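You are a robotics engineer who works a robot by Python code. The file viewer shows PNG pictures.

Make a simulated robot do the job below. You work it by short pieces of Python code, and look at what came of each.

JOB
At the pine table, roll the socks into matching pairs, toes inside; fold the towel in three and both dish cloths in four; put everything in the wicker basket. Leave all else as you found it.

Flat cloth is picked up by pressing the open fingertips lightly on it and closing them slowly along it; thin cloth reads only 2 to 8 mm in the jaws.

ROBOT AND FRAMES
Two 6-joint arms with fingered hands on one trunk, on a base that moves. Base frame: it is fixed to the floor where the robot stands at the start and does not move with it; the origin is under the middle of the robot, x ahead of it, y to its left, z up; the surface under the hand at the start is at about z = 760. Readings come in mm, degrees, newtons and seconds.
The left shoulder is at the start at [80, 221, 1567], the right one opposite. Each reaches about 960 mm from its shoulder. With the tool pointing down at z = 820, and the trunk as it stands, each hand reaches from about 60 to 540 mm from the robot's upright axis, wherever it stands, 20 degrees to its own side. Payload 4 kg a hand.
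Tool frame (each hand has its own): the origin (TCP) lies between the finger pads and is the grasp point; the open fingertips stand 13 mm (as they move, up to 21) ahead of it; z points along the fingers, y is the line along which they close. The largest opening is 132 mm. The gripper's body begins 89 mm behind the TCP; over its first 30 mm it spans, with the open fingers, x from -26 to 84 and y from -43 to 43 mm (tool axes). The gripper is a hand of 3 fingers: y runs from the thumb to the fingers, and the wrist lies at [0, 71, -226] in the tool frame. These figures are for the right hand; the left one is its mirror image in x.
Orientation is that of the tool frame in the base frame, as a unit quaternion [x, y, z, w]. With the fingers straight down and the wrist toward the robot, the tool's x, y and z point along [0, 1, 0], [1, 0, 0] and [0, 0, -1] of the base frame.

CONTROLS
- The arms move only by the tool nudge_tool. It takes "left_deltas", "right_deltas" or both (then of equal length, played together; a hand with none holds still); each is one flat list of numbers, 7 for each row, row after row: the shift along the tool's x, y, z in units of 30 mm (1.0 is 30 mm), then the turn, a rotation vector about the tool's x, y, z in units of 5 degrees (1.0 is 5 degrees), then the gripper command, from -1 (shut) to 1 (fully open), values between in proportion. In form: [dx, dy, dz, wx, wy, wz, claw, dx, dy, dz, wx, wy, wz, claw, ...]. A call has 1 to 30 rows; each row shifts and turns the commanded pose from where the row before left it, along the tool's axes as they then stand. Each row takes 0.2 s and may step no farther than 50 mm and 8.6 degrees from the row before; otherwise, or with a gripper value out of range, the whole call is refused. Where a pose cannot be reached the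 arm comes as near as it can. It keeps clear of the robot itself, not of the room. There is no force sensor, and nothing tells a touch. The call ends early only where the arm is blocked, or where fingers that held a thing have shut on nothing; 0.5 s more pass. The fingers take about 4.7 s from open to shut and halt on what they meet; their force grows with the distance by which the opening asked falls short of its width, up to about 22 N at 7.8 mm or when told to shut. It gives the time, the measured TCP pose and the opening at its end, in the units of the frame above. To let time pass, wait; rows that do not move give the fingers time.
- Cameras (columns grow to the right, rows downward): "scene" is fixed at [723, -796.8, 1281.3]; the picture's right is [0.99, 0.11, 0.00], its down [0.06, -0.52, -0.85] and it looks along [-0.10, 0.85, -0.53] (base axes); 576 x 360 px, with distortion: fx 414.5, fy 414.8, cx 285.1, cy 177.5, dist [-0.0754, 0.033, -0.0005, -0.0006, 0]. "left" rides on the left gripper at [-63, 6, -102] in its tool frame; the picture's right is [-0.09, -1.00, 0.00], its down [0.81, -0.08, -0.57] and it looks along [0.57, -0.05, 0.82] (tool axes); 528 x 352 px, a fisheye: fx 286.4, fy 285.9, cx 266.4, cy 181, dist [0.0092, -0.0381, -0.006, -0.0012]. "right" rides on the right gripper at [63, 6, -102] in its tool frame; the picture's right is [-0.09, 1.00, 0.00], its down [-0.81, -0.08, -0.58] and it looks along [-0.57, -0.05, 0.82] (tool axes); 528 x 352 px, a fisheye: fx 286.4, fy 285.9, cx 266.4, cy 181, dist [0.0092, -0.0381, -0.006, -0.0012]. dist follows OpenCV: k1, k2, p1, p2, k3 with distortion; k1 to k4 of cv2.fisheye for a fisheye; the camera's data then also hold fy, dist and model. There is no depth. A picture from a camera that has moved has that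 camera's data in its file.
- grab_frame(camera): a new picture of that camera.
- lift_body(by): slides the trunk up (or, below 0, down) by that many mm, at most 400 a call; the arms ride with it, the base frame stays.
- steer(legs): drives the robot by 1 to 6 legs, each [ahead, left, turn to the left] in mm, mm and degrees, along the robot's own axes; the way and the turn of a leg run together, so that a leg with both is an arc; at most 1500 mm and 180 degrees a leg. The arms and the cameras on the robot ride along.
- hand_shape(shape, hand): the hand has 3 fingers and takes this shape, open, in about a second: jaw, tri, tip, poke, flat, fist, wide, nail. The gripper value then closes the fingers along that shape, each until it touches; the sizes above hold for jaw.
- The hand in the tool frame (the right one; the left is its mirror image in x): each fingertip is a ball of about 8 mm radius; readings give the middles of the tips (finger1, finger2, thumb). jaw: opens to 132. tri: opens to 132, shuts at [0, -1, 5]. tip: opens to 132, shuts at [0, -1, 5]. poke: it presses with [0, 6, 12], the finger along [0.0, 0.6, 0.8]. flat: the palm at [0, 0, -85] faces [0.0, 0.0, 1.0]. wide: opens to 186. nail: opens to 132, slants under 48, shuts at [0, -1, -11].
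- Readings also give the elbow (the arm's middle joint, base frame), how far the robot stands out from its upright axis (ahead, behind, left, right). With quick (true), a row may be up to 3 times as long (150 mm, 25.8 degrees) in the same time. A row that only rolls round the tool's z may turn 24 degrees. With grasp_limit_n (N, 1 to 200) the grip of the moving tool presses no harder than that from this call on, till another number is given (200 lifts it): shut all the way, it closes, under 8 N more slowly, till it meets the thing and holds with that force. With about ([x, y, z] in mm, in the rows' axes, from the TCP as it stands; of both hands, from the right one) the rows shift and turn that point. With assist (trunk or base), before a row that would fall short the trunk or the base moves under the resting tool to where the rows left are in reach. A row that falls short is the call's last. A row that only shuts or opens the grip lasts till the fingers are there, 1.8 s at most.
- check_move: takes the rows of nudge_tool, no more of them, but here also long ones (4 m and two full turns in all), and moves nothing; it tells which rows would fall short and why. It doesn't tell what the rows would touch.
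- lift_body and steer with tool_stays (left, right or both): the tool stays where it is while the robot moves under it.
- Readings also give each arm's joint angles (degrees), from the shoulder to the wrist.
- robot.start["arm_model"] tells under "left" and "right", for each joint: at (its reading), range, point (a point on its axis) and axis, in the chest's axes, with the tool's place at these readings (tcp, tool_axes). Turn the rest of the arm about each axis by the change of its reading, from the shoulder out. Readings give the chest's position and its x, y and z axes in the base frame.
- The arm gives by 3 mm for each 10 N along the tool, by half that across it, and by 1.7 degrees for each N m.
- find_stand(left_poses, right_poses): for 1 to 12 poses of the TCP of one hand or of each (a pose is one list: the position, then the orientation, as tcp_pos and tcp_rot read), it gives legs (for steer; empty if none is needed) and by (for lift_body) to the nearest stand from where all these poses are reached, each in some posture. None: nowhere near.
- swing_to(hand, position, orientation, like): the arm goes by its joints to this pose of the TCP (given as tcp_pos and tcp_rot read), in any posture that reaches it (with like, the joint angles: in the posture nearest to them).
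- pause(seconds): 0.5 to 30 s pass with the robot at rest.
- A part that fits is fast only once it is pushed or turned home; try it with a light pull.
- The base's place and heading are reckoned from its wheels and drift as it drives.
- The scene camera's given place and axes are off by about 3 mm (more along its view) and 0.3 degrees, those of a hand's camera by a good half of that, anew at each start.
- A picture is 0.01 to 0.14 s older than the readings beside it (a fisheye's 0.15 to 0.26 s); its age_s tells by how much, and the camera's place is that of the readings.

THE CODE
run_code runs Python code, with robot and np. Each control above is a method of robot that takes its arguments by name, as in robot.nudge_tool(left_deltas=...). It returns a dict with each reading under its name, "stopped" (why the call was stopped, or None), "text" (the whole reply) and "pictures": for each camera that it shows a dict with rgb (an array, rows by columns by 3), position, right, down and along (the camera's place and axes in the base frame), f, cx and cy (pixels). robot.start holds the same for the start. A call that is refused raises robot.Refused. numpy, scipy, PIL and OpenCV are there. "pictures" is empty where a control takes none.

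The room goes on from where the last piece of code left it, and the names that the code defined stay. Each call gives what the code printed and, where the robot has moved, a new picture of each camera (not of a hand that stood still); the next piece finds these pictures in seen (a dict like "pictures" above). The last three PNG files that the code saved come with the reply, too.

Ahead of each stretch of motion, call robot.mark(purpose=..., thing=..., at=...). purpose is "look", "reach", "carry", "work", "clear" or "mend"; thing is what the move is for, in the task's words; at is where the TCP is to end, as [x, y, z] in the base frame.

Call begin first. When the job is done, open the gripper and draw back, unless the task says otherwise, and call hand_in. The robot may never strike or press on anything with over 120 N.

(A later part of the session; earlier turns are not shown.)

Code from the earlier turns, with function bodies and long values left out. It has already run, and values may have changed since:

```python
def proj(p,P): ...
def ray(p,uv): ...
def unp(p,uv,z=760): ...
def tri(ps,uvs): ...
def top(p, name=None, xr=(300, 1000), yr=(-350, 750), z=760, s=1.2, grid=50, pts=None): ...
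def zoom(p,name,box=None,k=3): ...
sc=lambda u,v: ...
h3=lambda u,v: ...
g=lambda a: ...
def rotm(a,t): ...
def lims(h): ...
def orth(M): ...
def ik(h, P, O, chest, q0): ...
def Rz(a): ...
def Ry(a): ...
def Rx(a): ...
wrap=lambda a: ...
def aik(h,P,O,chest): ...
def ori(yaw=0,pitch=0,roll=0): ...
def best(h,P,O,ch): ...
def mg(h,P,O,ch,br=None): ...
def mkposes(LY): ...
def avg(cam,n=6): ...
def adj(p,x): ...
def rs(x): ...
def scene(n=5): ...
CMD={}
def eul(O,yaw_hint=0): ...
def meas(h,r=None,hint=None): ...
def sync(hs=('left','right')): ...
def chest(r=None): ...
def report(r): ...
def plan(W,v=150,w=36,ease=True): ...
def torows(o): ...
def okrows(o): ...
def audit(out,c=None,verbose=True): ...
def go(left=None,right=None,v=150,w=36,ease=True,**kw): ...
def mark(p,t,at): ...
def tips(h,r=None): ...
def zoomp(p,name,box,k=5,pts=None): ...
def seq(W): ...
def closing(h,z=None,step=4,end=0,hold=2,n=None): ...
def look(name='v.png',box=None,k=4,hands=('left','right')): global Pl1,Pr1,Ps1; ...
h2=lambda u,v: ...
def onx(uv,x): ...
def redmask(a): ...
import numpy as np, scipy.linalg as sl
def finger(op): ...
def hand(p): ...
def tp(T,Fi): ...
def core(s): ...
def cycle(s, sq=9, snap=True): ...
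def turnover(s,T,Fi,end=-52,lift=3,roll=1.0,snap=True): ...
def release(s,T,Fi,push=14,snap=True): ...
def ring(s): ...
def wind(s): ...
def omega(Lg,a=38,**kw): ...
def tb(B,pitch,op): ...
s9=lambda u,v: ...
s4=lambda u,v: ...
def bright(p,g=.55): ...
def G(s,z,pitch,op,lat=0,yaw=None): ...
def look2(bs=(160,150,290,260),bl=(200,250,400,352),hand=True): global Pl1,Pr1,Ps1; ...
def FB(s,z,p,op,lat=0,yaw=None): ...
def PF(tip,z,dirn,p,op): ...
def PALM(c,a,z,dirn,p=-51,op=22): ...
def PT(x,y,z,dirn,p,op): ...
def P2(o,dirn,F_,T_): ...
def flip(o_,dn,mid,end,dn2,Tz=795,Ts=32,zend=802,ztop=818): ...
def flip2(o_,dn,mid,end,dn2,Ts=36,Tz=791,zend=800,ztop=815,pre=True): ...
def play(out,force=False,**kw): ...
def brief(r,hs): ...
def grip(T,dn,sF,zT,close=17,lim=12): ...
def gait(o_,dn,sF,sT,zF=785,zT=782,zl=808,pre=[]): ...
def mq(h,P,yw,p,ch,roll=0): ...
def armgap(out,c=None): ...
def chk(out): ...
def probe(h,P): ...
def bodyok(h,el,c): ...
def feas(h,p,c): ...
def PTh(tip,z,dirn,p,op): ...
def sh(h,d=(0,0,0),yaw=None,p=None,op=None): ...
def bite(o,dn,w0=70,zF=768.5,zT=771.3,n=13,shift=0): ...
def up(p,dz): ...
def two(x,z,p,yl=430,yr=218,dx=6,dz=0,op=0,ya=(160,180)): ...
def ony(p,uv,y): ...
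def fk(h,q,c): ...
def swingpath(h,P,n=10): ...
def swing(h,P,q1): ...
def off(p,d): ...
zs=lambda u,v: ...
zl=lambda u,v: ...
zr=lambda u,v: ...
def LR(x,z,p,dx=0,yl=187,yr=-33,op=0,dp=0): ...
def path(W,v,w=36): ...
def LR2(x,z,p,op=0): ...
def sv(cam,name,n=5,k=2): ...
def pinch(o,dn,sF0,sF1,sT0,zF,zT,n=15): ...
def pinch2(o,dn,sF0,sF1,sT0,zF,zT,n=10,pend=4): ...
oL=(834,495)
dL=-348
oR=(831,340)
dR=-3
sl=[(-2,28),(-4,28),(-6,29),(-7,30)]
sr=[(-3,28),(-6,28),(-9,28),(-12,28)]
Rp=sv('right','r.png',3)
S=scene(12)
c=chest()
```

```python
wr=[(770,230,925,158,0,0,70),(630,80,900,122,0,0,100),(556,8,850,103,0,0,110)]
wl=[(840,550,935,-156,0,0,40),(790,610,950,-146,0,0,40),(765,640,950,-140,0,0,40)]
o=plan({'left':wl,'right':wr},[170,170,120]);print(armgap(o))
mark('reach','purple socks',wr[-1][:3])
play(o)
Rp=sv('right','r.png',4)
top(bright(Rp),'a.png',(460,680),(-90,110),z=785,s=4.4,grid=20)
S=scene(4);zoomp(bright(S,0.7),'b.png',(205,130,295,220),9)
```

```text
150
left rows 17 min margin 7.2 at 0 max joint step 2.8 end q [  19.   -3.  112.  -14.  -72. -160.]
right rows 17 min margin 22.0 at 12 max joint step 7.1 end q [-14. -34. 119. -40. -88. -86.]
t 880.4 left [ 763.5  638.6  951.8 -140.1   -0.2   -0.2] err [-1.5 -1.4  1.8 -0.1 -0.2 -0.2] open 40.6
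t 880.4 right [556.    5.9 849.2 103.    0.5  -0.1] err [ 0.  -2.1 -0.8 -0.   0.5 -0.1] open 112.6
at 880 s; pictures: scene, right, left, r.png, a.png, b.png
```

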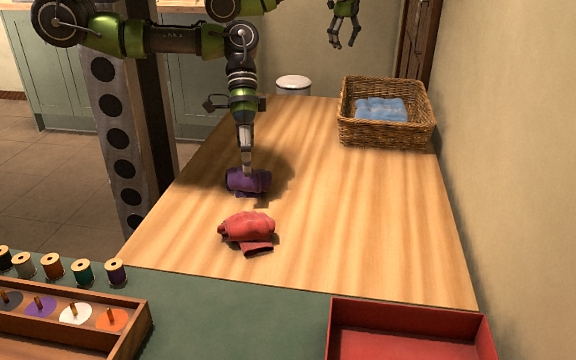

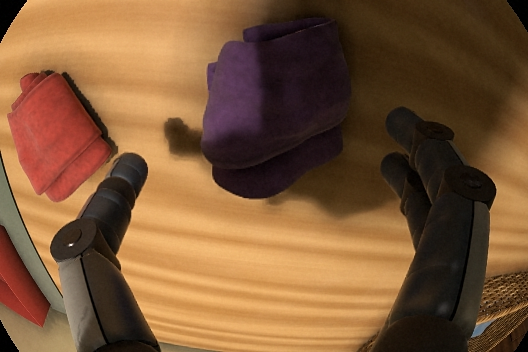

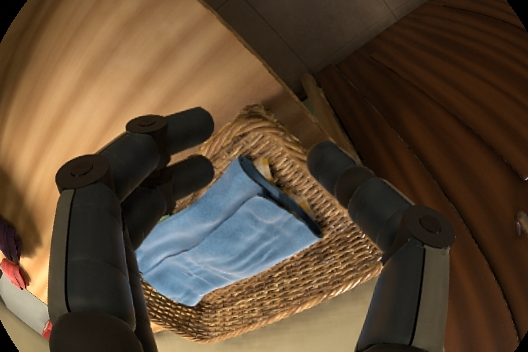

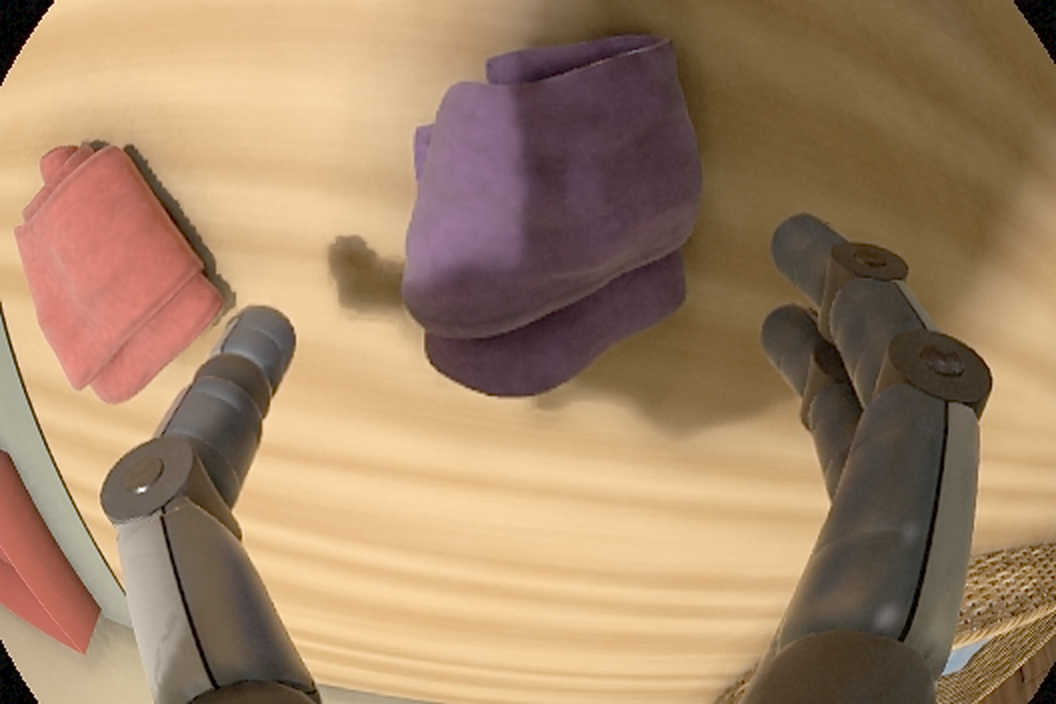

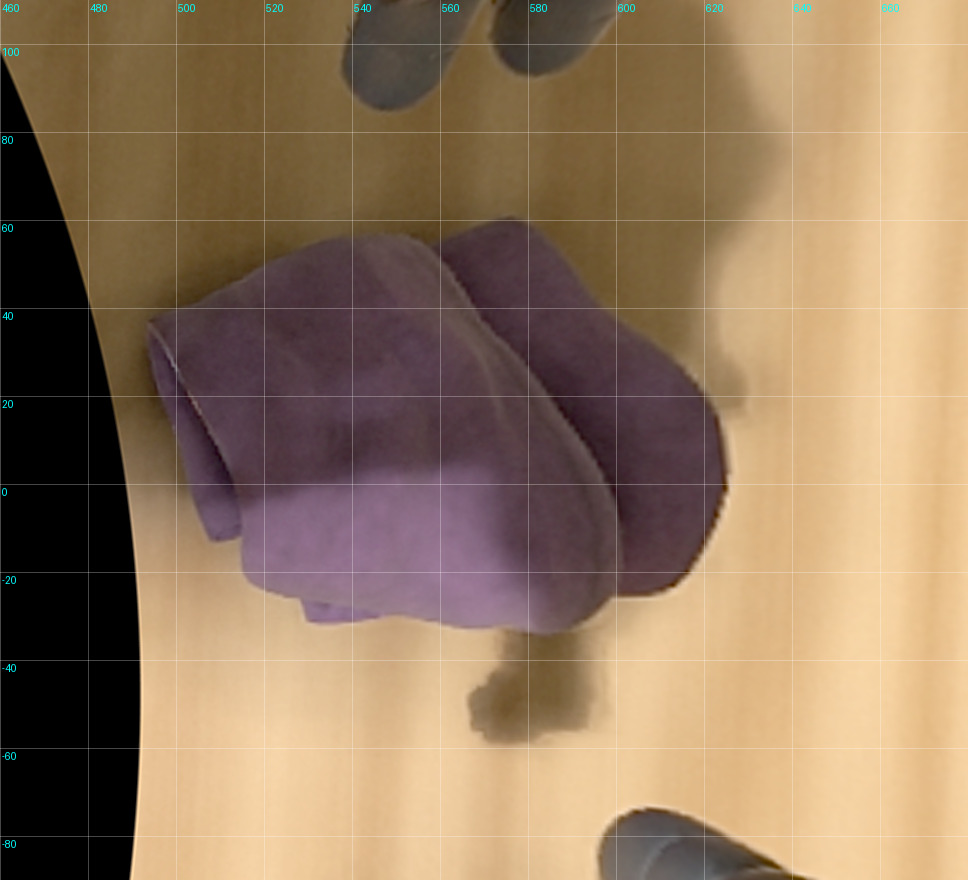

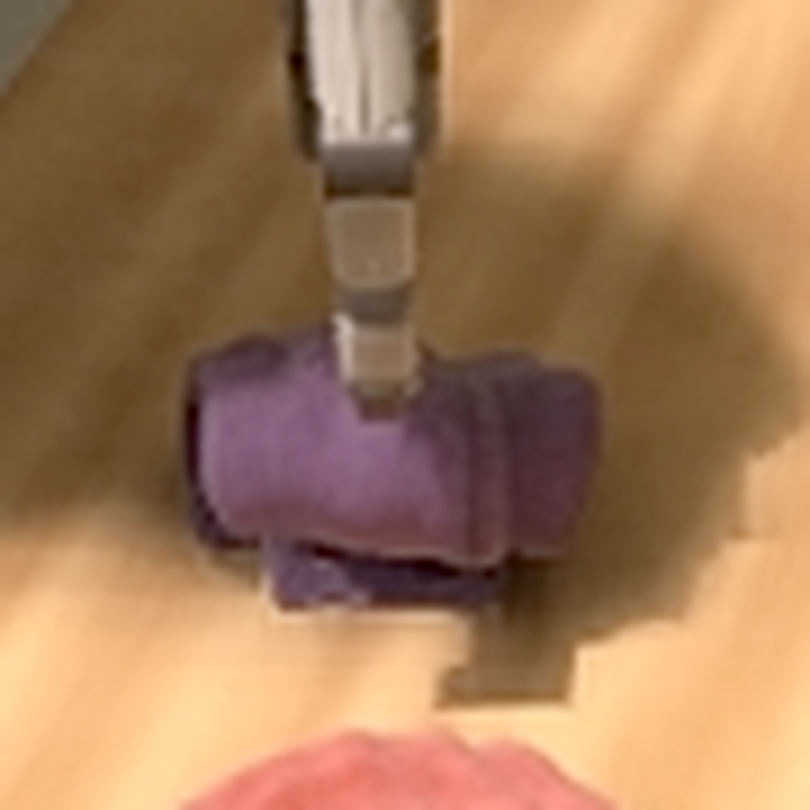

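```python
oP=(552,11); dP=-79
a=P2(oP,dP,(-61,771),(61,771))
mark('reach','purple socks',a[:3])
go(right=[up(a,25),a],v=[90,50])
b=P2(oP,dP,(-20,772),(20,772))
rows=[P2(oP,dP,(-w/2,771),(w/2,771)) for w in np.linspace(122,30,19)[1:]]
play(seq({'right':rows+[rows[-1]]}),grasp_limit_n=12)
print(tips('right'))
Rp=sv('right','r0.png',3)
mark('carry','purple socks',(885,445,835))
go(right=[sh('right',(0,0,50))],v=70)
Rp=sv('right','r.png',3);S=scene(4);zoomp(bright(S,0.7),'b.png',(205,130,295,220),9)
```

```text
right rows 7 min margin 27.1 at 0 max joint step 3.2 end q [-15. -30. 105. -40. -81. -76.]
t 882.2 right [552.2   9.8 774.4 101.1   0.3  -0. ] err [ 0.2 -1.2 -1.4  0.1  0.3 -0. ] open 107.9
right rows 19 min margin 33.6 at 0 max joint step 0.0 end q [-16. -30. 105. -40. -81. -76.]
t 888.6 right [552.1   9.7 774.8 101.    0.3  -0.1] err [ 0.1 -1.3 -1.   0.   0.3 -0.1] open 17.4
[[537.9  21.6 770.8]
 [561.8  26.  771.5]
 [554.3  -4.1 773.3]]
right rows 5 min margin 27.8 at 5 max joint step 2.5 end q [-15. -33. 114. -40. -87. -81.]
t 890.7 right [551.9   9.7 824.4 101.    0.3  -0. ] err [-0.1 -1.3 -1.4  0.   0.3 -0. ] open 16.1
at 891 s; pictures: scene, right, r0.png, r.png, b.png
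```

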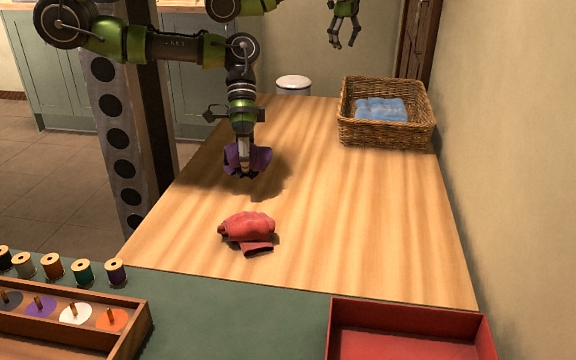

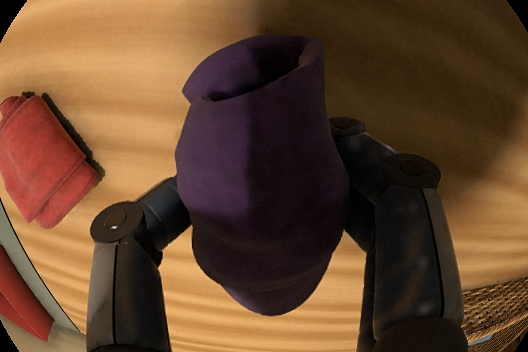

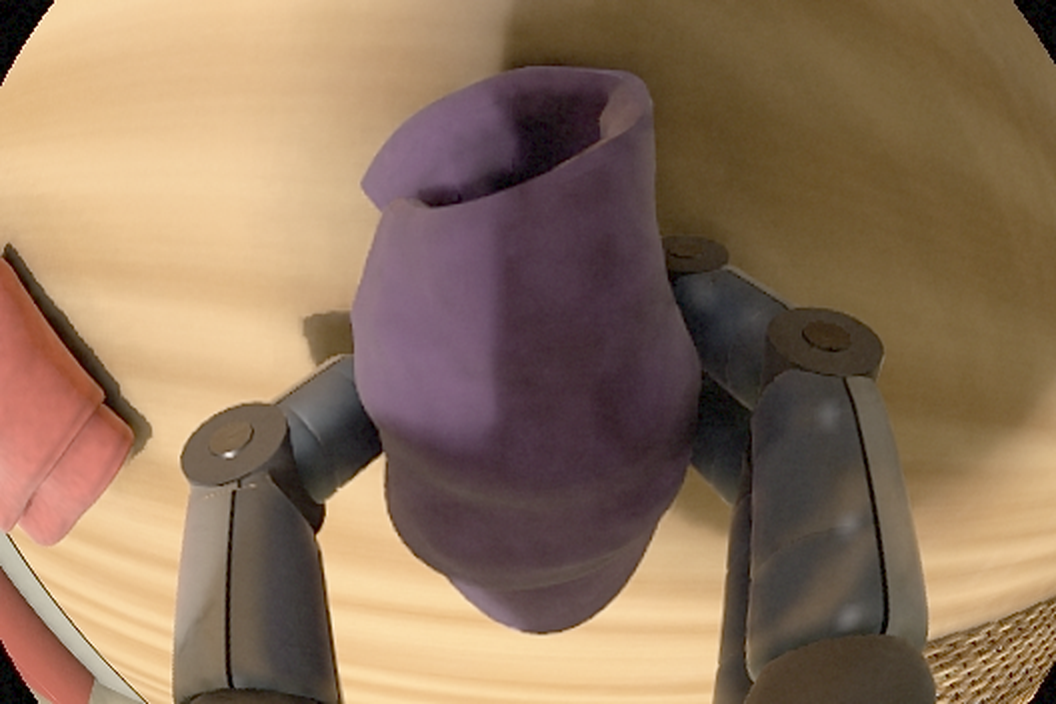

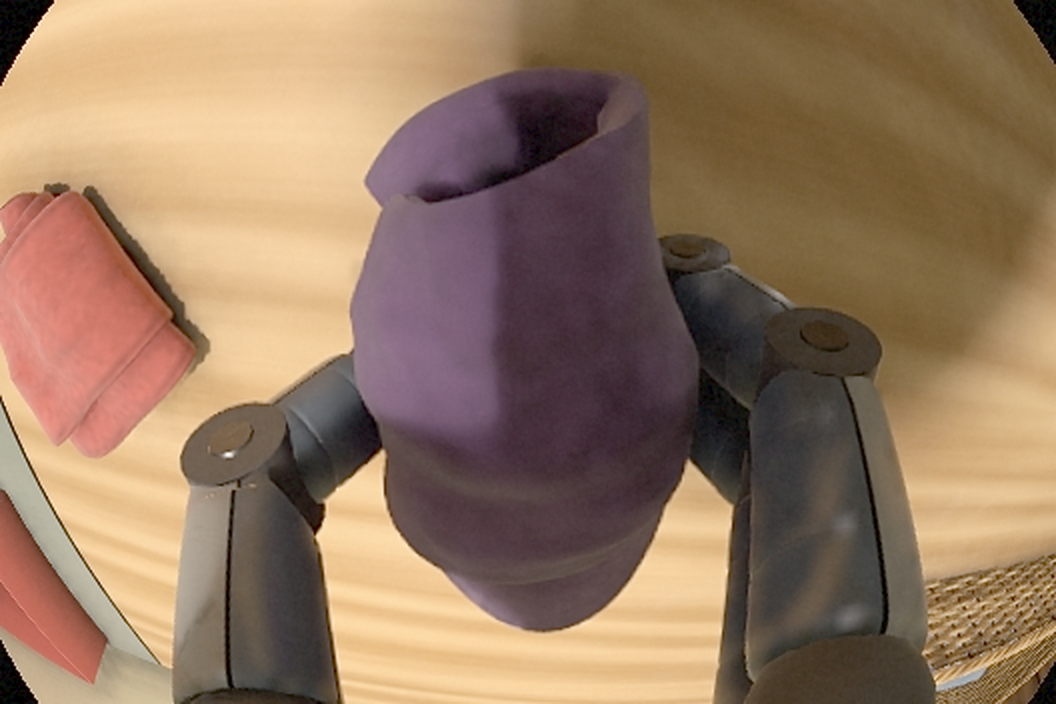

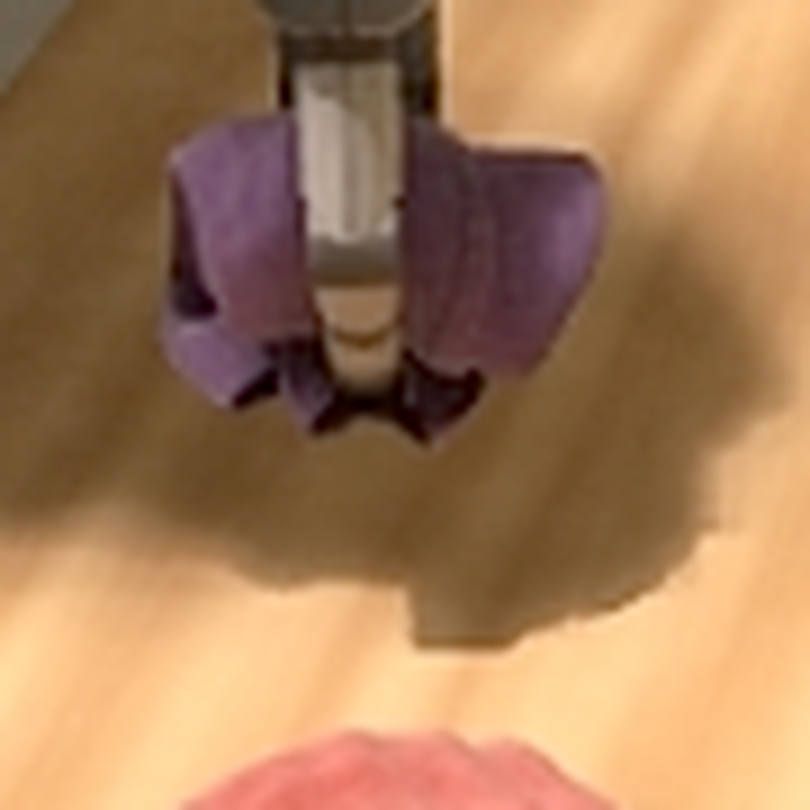

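```python
op=CMD['right'][6]
wr=[(610,90,890,122,3,0,op),(750,270,905,156,-2,0,op),(860,410,895,176,-6,0,op),(892,450,876,180,-8,0,op)]
o=plan({'right':wr},[140,160,150,90]);print(armgap(o));audit(o);print(feas('right',wr[-1],chest()))
```

```text
172
right rows 22 min margin 22.0 at 5 max joint step 7.3 end q [ -45.   37.   41.  -44.  -49. -113.]
(29, 41)
at 891 s; pictures: none, as the robot has not moved
```

```python
wr[-1]=(892,450,876,180,-4,0,op); print(feas('right',wr[-1],chest()))
o=plan({'right':wr},[140,160,150,90])
play(o)
r=robot.lift_body(by=-55);report(r);sync()
CMD['right'][6]=op; print(CMD)
Rp=sv('right','r.png',3);Lp=sv('left','l.png',3);S=scene(4);zoomp(bright(S),'a.png',(320,50,450,160),7)
```

```text
(25, 35)
right rows 22 min margin 22.0 at 5 max joint step 8.8 end q [ -44.   40.   37.  -40.  -50. -117.]
t 896.6 right [892.1 447.9 877.2 180.   -4.4  -0.2] err [ 0.1 -2.1  1.2 -0.  -0.4 -0.2] open 12.5
t 898.1 stopped: None
left [ 763.7  638.9  896.8 -140.1   -0.2   -0.2] err [ -1.3  -1.1 -53.2  -0.1  -0.2  -0.2] open 40.6 tips [[-12.3, 28.1, 4.8], [11.9, 28.0, 5.0], [0.9, -28.9, 3.8]] q [18, -4, 0, 114, -14, -72, -160]
right [891.5 448.1 822.5 180.   -4.5  -0.1] err [ -0.5  -1.9 -53.5  -0.   -0.5  -0.1] open 12.5 tips [[12.1, 15.1, 6.6], [-12.6, 14.8, 6.6], [-0.3, -16.5, 4.3]] q [-44, 37, 0, 42, -39, -51, -118]
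{'left': array([ 763.7,  638.9,  896.8, -140.1,   -0.2,   -0.2,   40. ]), 'right': array([891.5, 448.1, 822.5, 180. ,  -4.5,  -0.1,  14. ])}
at 899 s; pictures: scene, right, left, r.png, l.png, a.png
```

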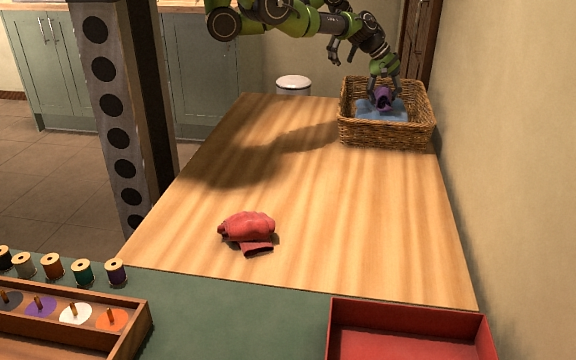

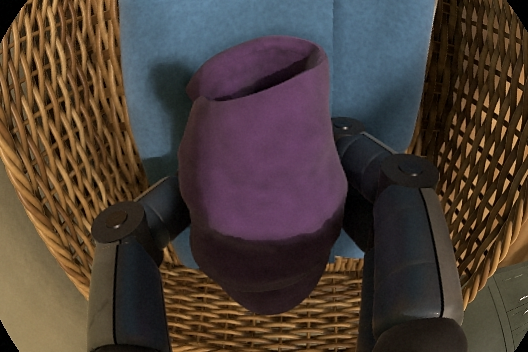

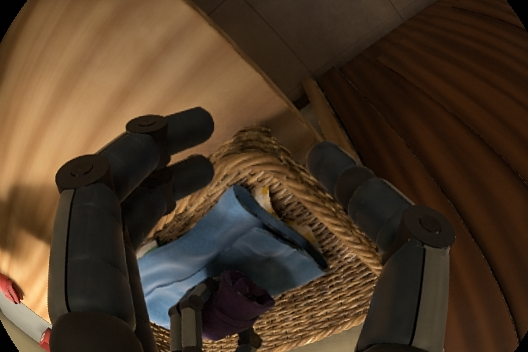

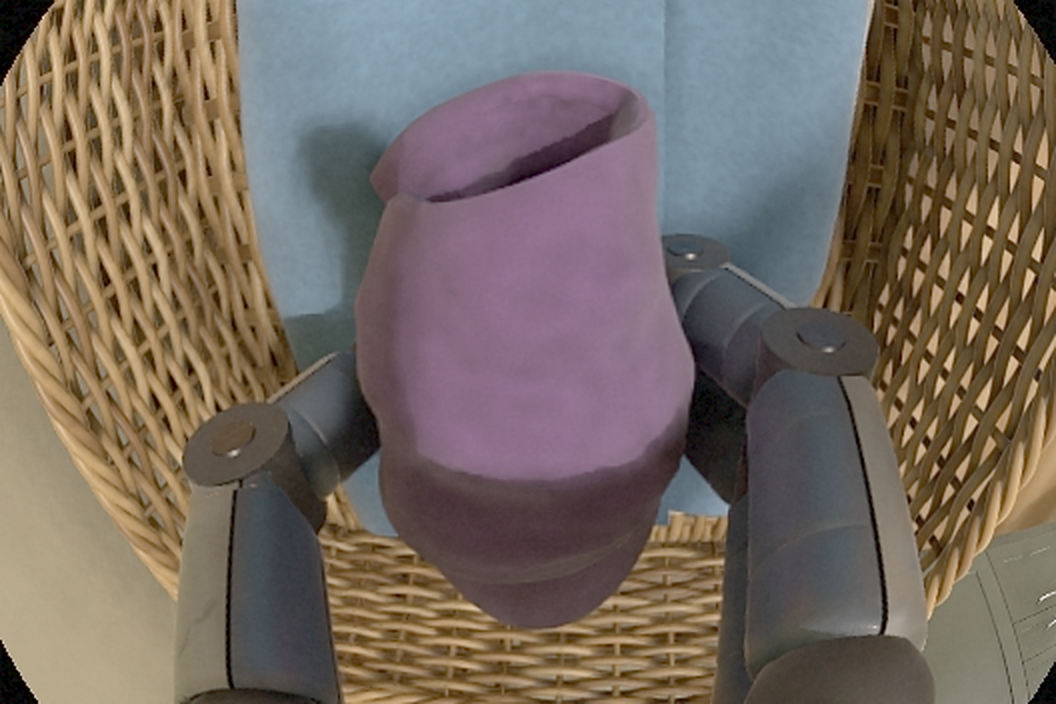

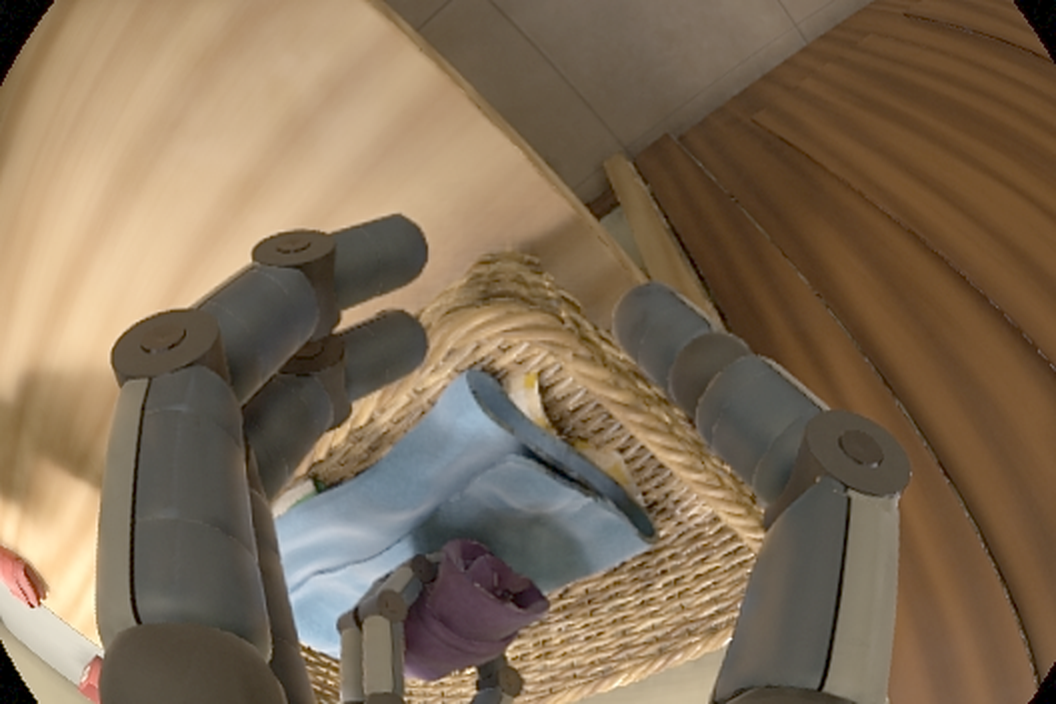

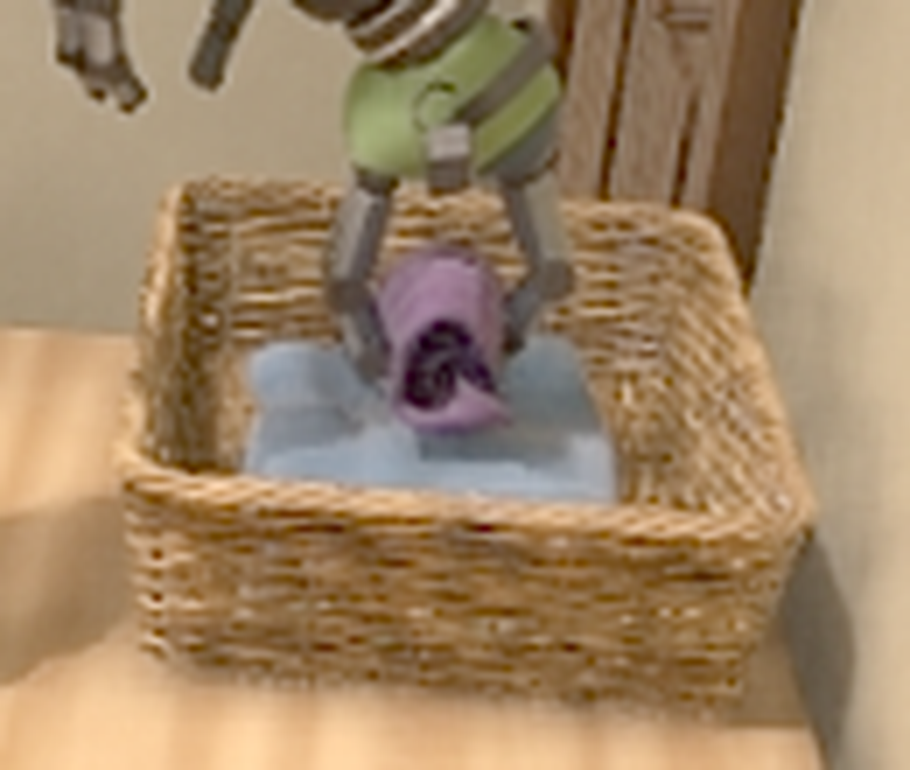

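```python
CMD['right'][5]=0;CMD['left'][4:6]=0
wr=[(897,450,811,180,3,0,14),(897,450,812,180,2,0,45),(897,450,819,180,0,0,92)]
o=plan({'right':wr},[30,30,30]);audit(o)
mark('clear','purple socks',(897,450,819))
play(o)
Rp=sv('right','r.png',3);Lp=sv('left','l.png',3);S=scene(4);zoomp(bright(S),'a.png',(320,50,450,160),7)
```

```text
right rows 19 min margin -99 at 3 max joint step 14.4 end q [ -42.   44.   29.  -36.  -48. -118.]
right rows 19 min margin -99 at 3 max joint step 14.4 end q [ -42.   44.   29.  -36.  -48. -118.]
Traceback (most recent call last):
  File "code312", line 5, in <module>
    play(o)
    ~~~~^^^
  File "code122", line 3, in play
    if m<0.5 and not force: raise RuntimeError('margin %s'%m)
                            ^^^^^^^^^^^^^^^^^^^^^^^^^^^^^^^^^
RuntimeError: margin -99
at 899 s; pictures: none, as the robot has not moved
```

```python
r=robot.lift_body(by=-11);sync();CMD['right'][5]=0;CMD['right'][6]=14;CMD['left'][4:6]=0
x,y,z=CMD['right'][:3];print(x,y,z)
wr=[(x+2,y,z+1,180,-2,0,45),(x+3,y,z+8,180,-1,0,92)]
o=plan({'right':wr},[30,30])
play(o)
Rp=sv('right','r.png',3);Lp=sv('left','l.png',3);S=scene(4);zoomp(bright(S),'a.png',(320,50,450,160),7)
```

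```text
891.5 448.1 822.5
right rows 16 min margin 24.8 at 9 max joint step 0.7 end q [ -43.   41.   38.  -35.  -52. -121.]
t 903.9 right [895.1 447.4 818.8 180.   -0.6   0.1] err [  0.6  -0.7 -11.7   0.    0.4   0.1] open 93.3
at 904 s; pictures: scene, right, left, r.png, l.png, a.png
```

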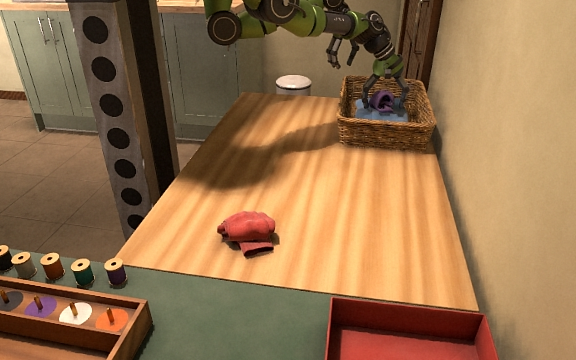

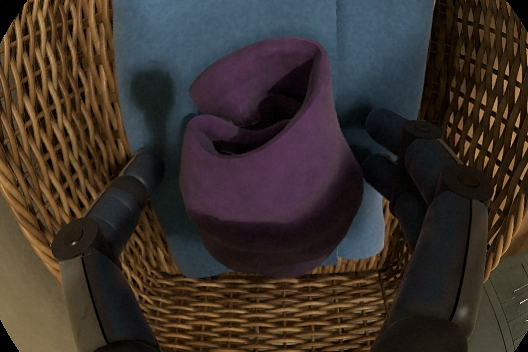

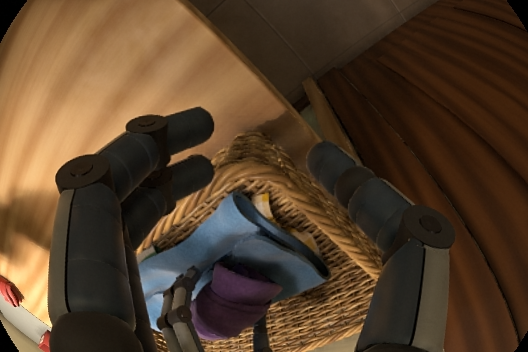

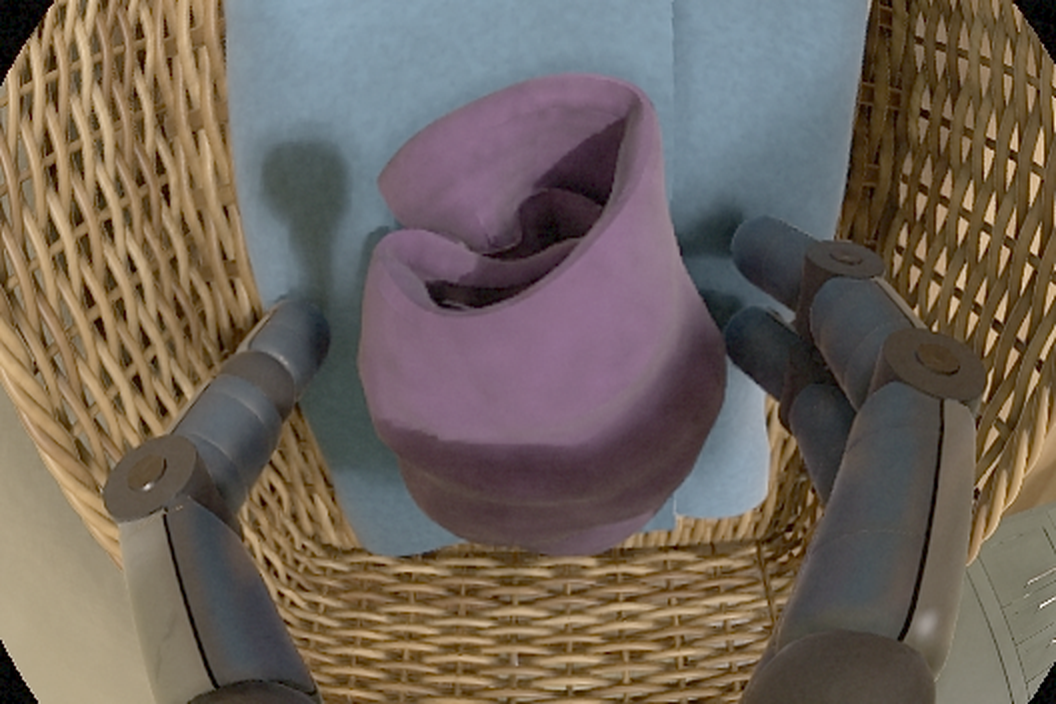

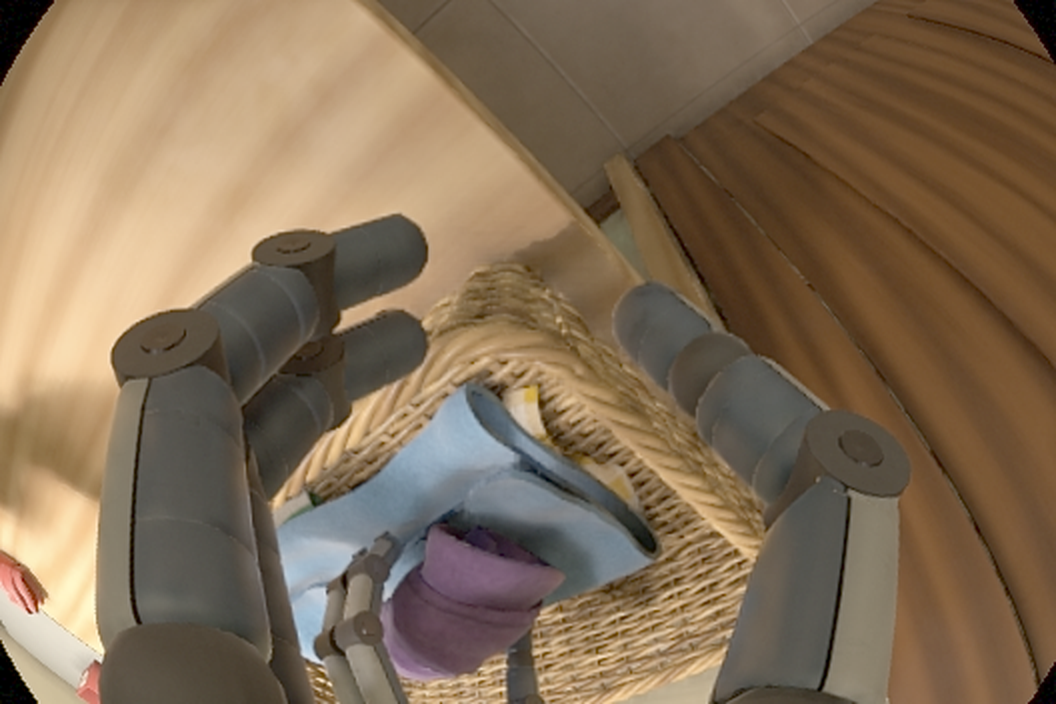

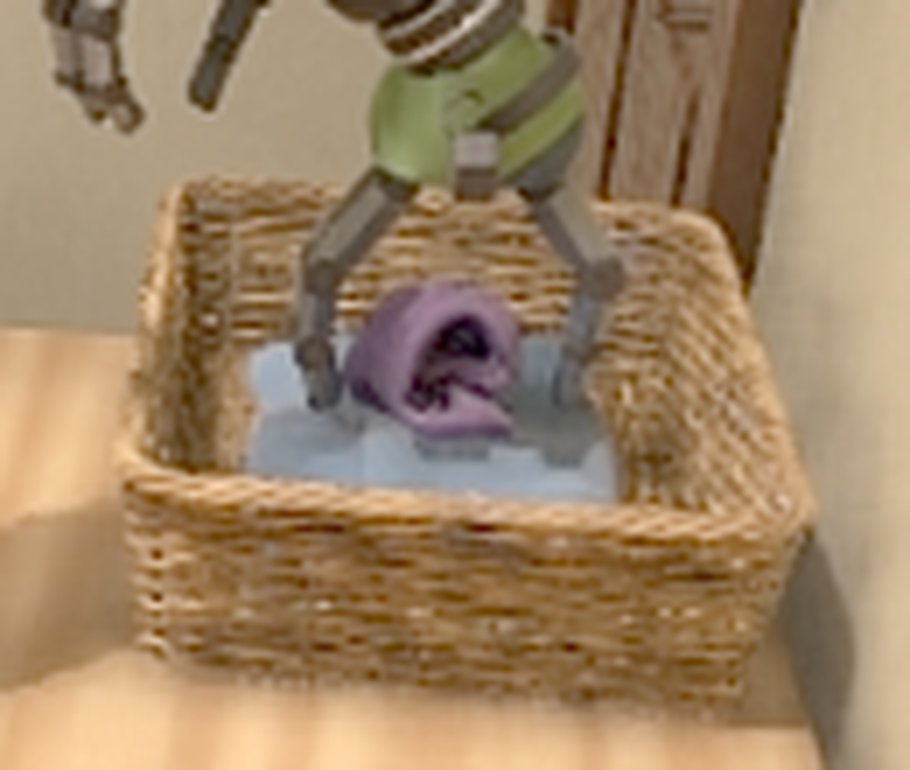

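```python
r=robot.lift_body(by=80);report(r);sync();CMD['right'][5]=0;CMD['left'][4:6]=0;print(CMD)
Rp=sv('right','r.png',3);S=scene(4);zoomp(bright(S),'a.png',(320,50,450,160),7)
c=chest()
for P in [(592,-165,778,115,5),(592,-165,778,115,10),(592,-165,778,115,14),(592,-165,850,115,14),(592,-165,900,118,16),(885,325,815,180,10),(885,325,815,180,3),(885,325,890,180,10)]: print(P,feas('right',P+(0,0),c))
```

```text
t 905.5 stopped: None
left [ 763.5  638.8  965.  -140.1   -0.2   -0.2] err [-0.2 -0.1 68.2  0.  -0.2 -0.2] open 40.6 tips [[-12.3, 28.1, 4.8], [11.9, 28.0, 5.0], [0.9, -28.9, 3.8]] q [18, -4, 0, 114, -14, -72, -160]
right [895.1 447.8 898.5 180.   -0.7   0.1] err [ 0.6 -0.3 68.   0.   0.3  0.1] open 93.3 tips [[12.4, 54.1, 6.5], [-12.1, 53.8, 5.7], [0.5, -54.8, 5.5]] q [-43, 40, 0, 39, -34, -53, -122]
{'left': array([ 763.5,  638.8,  965. , -140.1,    0. ,    0. ,   40. ]), 'right': array([895.1, 447.8, 898.5, 180. ,  -0.7,   0. ,  92. ])}
(592, -165, 778, 115, 5) (27, -5)
(592, -165, 778, 115, 10) (22, 12)
(592, -165, 778, 115, 14) (19, 20)
(592, -165, 850, 115, 14) (16, 11)
(592, -165, 900, 118, 16) (11, 16)
(885, 325, 815, 180, 10) (24, 97)
(885, 325, 815, 180, 3) (34, 109)
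(885, 325, 890, 180, 10) (28, 113)
at 905 s; pictures: scene, right, left, r.png, a.png
```

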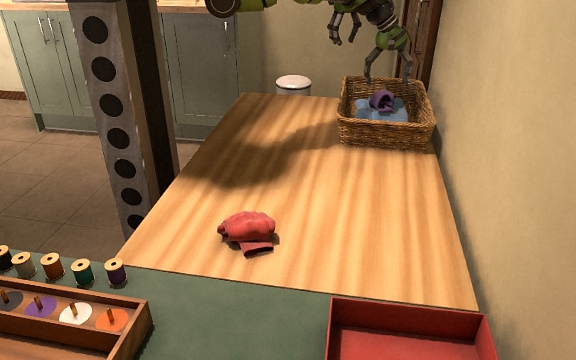

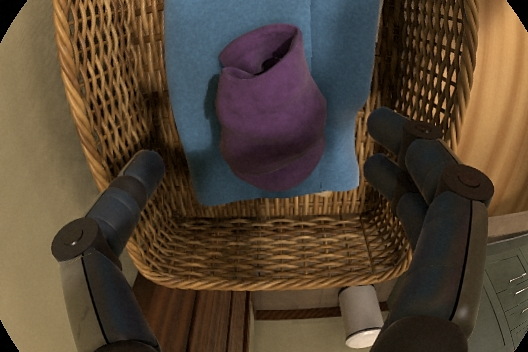

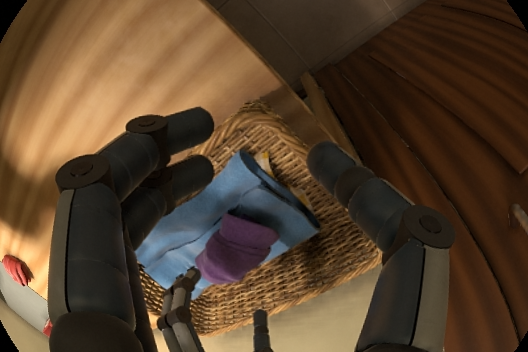

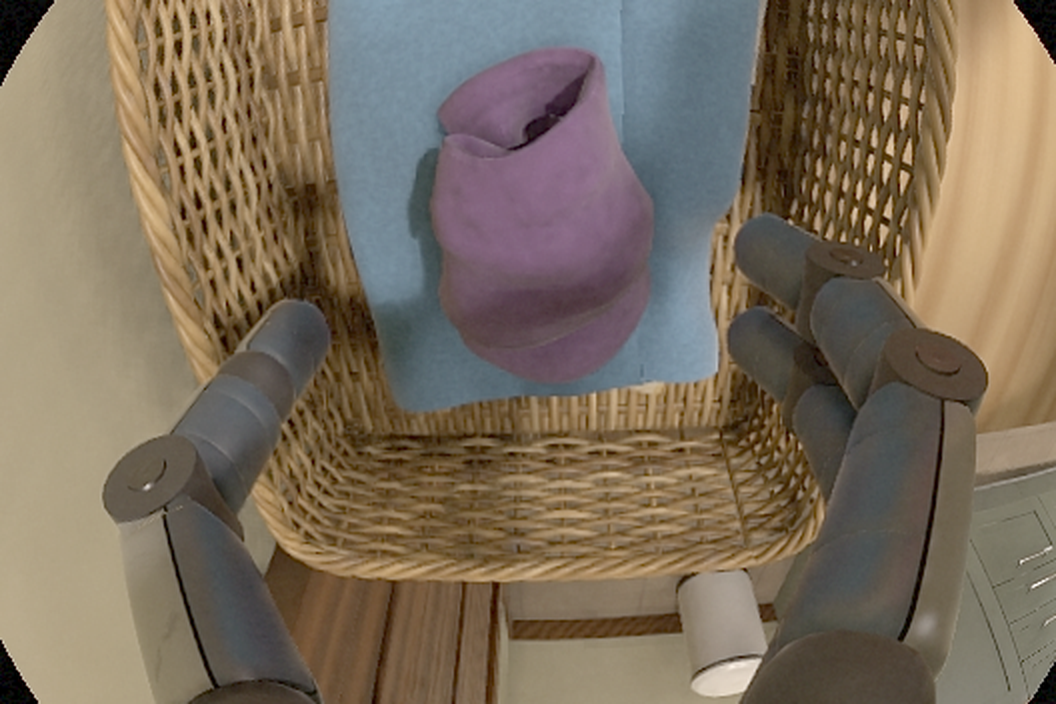

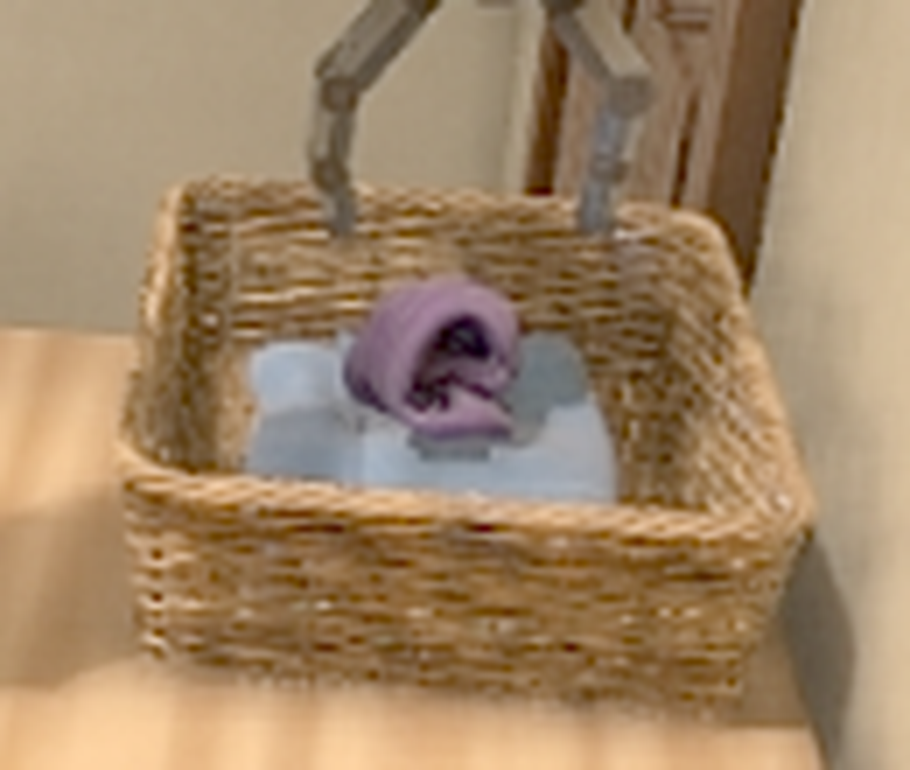

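```python
for d in ((0,0),(0,-40),(0,-60),(0,-80)):
    c2=(c[0]+[d[0],d[1],0],c[1]);c3=(c[0]+[d[0],d[1],-60],c[1])
    print(d,[feas('right',P+(0,0),c2) for P in [(592,-165,776,114,0),(592,-165,850,114,3),(640,-100,890,125,5),(888,325,876,180,0)]],feas('right',(888,325,812,180,0,0,0),c3))
```

```text
(0, 0) [(36, -25), (26, -32), (28, -5), (35, 122)] (35, 122)
(0, -40) [(42, -22), (34, -31), (29, 7), (40, 98)] (40, 97)
(0, -60) [(41, -16), (33, -25), (28, 15), (40, 84)] (39, 83)
(0, -80) [(40, -7), (33, -17), (28, 25), (35, 69)] (34, 68)
at 905 s; pictures: none, as the robot has not moved
```

```python
for p in (0,4,8):
    wr=[(830,280,915,165,0,0,100),(700,-10,900,135,4,0,115),(596,-172,850,114,p+3,0,125),(596,-172,780,114,p,0,125)]
    o=plan({'right':wr},[190,190,170,120]);print('pitch',p);chk(o)
```

```text
pitch 0
right rows 23 min margin 24.6 at 19 max joint step 12.9 end q [  39.  -20.   96.  -26.  -43. -138.]
gap 186
every row is in reach
right fingertips at the last pose, as now bent (base frame): [[563.0, -127.0, 773.0], [585.0, -117.0, 774.0], [618.0, -222.0, 773.0]]
pitch 4
right rows 23 min margin 21.4 at 19 max joint step 12.9 end q [  40.  -18.   96.  -21.  -47. -143.]
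gap 186
every row is in reach
right fingertips at the last pose, as now bent (base frame): [[563.0, -127.0, 776.0], [585.0, -117.0, 777.0], [618.0, -221.0, 769.0]]
pitch 8
right rows 23 min margin 18.7 at 19 max joint step 12.9 end q [  42.  -16.   95.  -17.  -50. -148.]
gap 186
every row is in reach
right fingertips at the last pose, as now bent (base frame): [[563.0, -127.0, 780.0], [585.0, -117.0, 781.0], [618.0, -220.0, 766.0]]
at 905 s; pictures: scene
```

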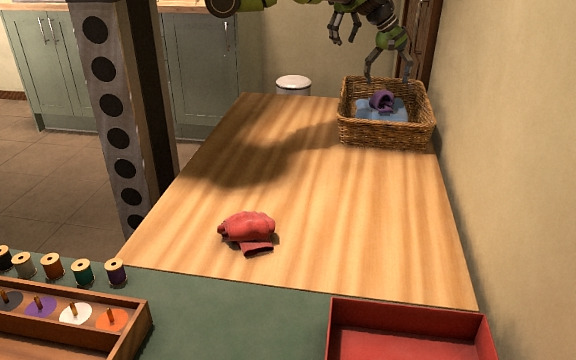

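```python
wr=[(830,280,915,165,0,0,100),(700,-10,900,135,5,0,115),(596,-172,850,114,8,0,125)]
o=plan({'right':wr},[180,180,150])
mark('reach','red socks',wr[-1][:3])
r=play(o);print(r['right_elbow'])
Rp=sv('right','r.png',4)
top(bright(Rp),'a.png',(490,710),(-270,-70),z=775,s=4.4,grid=20)
```

```text
right rows 22 min margin 20.6 at 22 max joint step 12.3 end q [  42.  -18.  108.  -15.  -61. -151.]
t 911.0 right [ 595.8 -171.8  848.8  114.1    8.4    0.1] err [-0.2  0.2 -1.2  0.1  0.4  0.1] open 124.8
[322.0, 88.0, 1118.0]
at 911 s; pictures: scene, right, r.png, a.png
```

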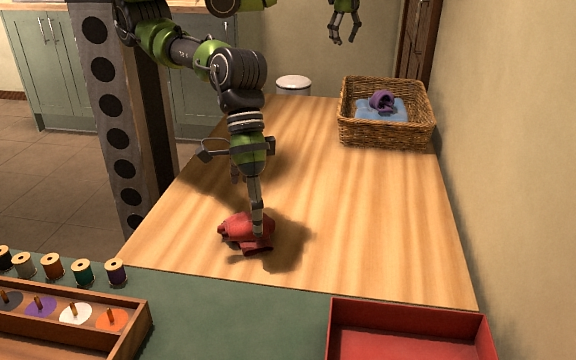

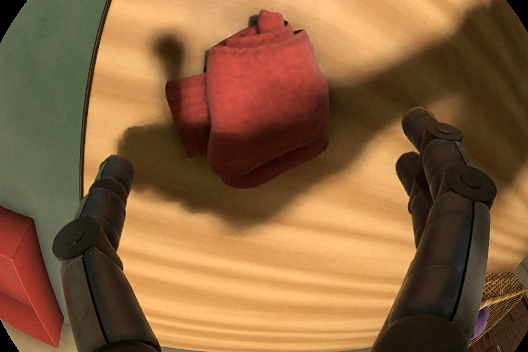

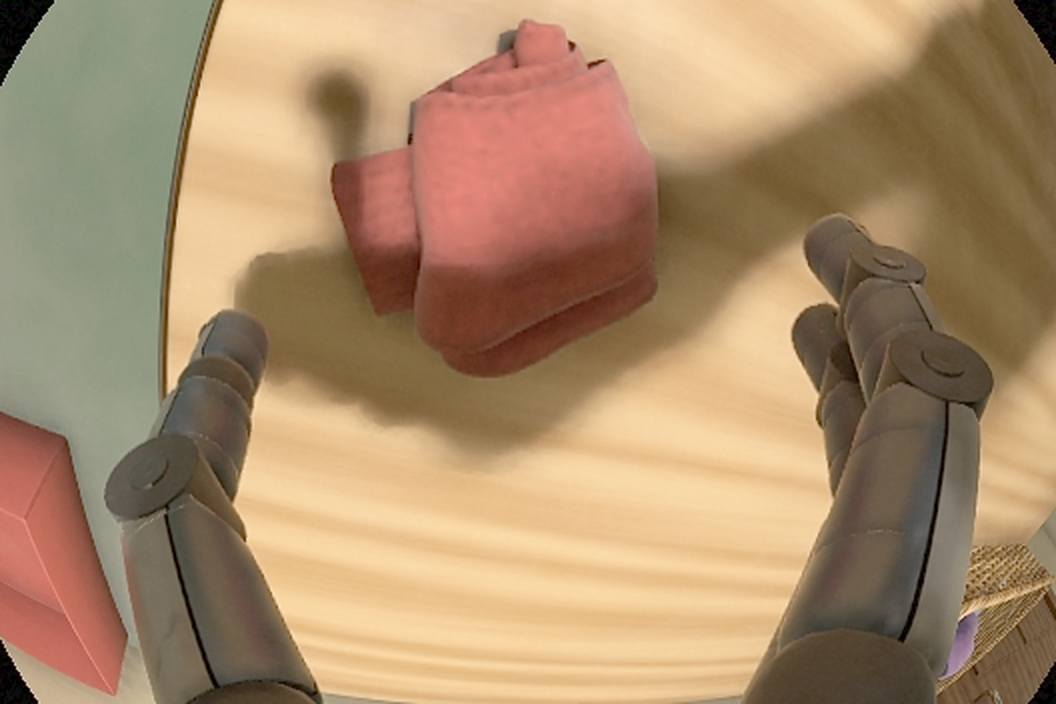

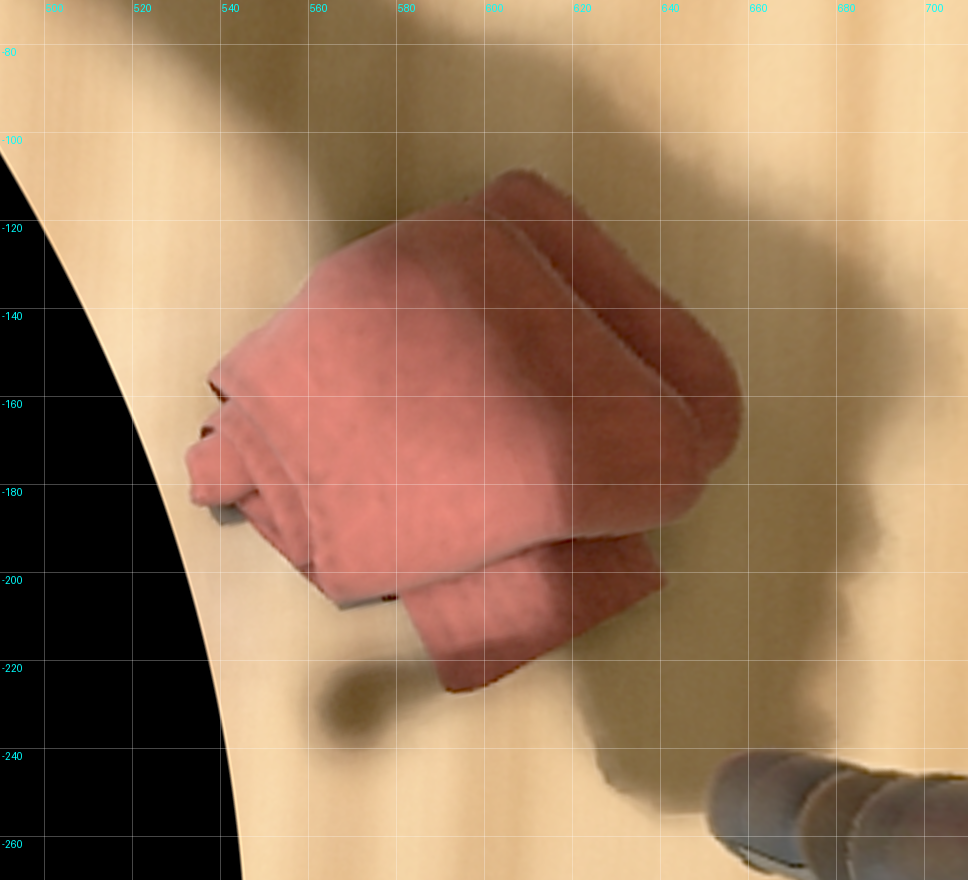

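```python
oP=(594,-170); dP=-64
def rowR(w,p=3.0,s=0):
    dz=w*np.tan(np.radians(p)); return P2(oP,dP,(s-w/2,770.8+dz),(s+w/2,770.8))
a=rowR(128)
r=go(right=[up(a,25),a],v=[90,50]);print(r['right_elbow'],tips('right'))
ws=np.linspace(128,28,20)[1:]
rows=[rowR(w,3,-6*min(1,(128-w)/50)) for w in ws]
play(seq({'right':rows+[rows[-1]]}),grasp_limit_n=12)
print(tips('right'))
mark('carry','red socks',(890,330,812))
go(right=[sh('right',(6,6,50),p=5)],v=70)
Rp=sv('right','r.png',3);S=scene(4);zoomp(bright(S,0.7),'b.png',(205,170,295,260),9)
```

```text
right rows 7 min margin 21.2 at 0 max joint step 5.1 end q [  40.  -19.   96.  -21.  -45. -144.]
t 912.7 right [ 594.  -169.   777.7  116.1    3.1   -0.1] err [-0.1  1.2 -1.2  0.1  0.1 -0.1] open 113.1
[316.0, 90.0, 1119.0] [[ 554.7 -116.4  775.9]
 [ 576.8 -105.5  776.1]
 [ 623.  -227.1  770.6]]
right rows 20 min margin 27.8 at 0 max joint step 0.1 end q [  39.  -20.   96.  -22.  -44. -143.]
t 920.5 right [ 591.6 -163.8  775.7  116.1    3.1   -0.1] err [ 0.1  1.  -0.6  0.1  0.1 -0.1] open 18.7
[[ 574.6 -156.6  772. ]
 [ 596.2 -145.6  773.4]
 [ 597.1 -175.2  772.5]]
right rows 5 min margin 25.4 at 5 max joint step 2.6 end q [  38.  -20.  106.  -19.  -55. -147.]
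t 922.0 right [ 597.  -158.   825.3  116.2    5.1   -0.1] err [-0.5  0.8 -1.   0.2  0.1 -0.1] open 17.7
at 923 s; pictures: scene, right, r.png, b.png
```

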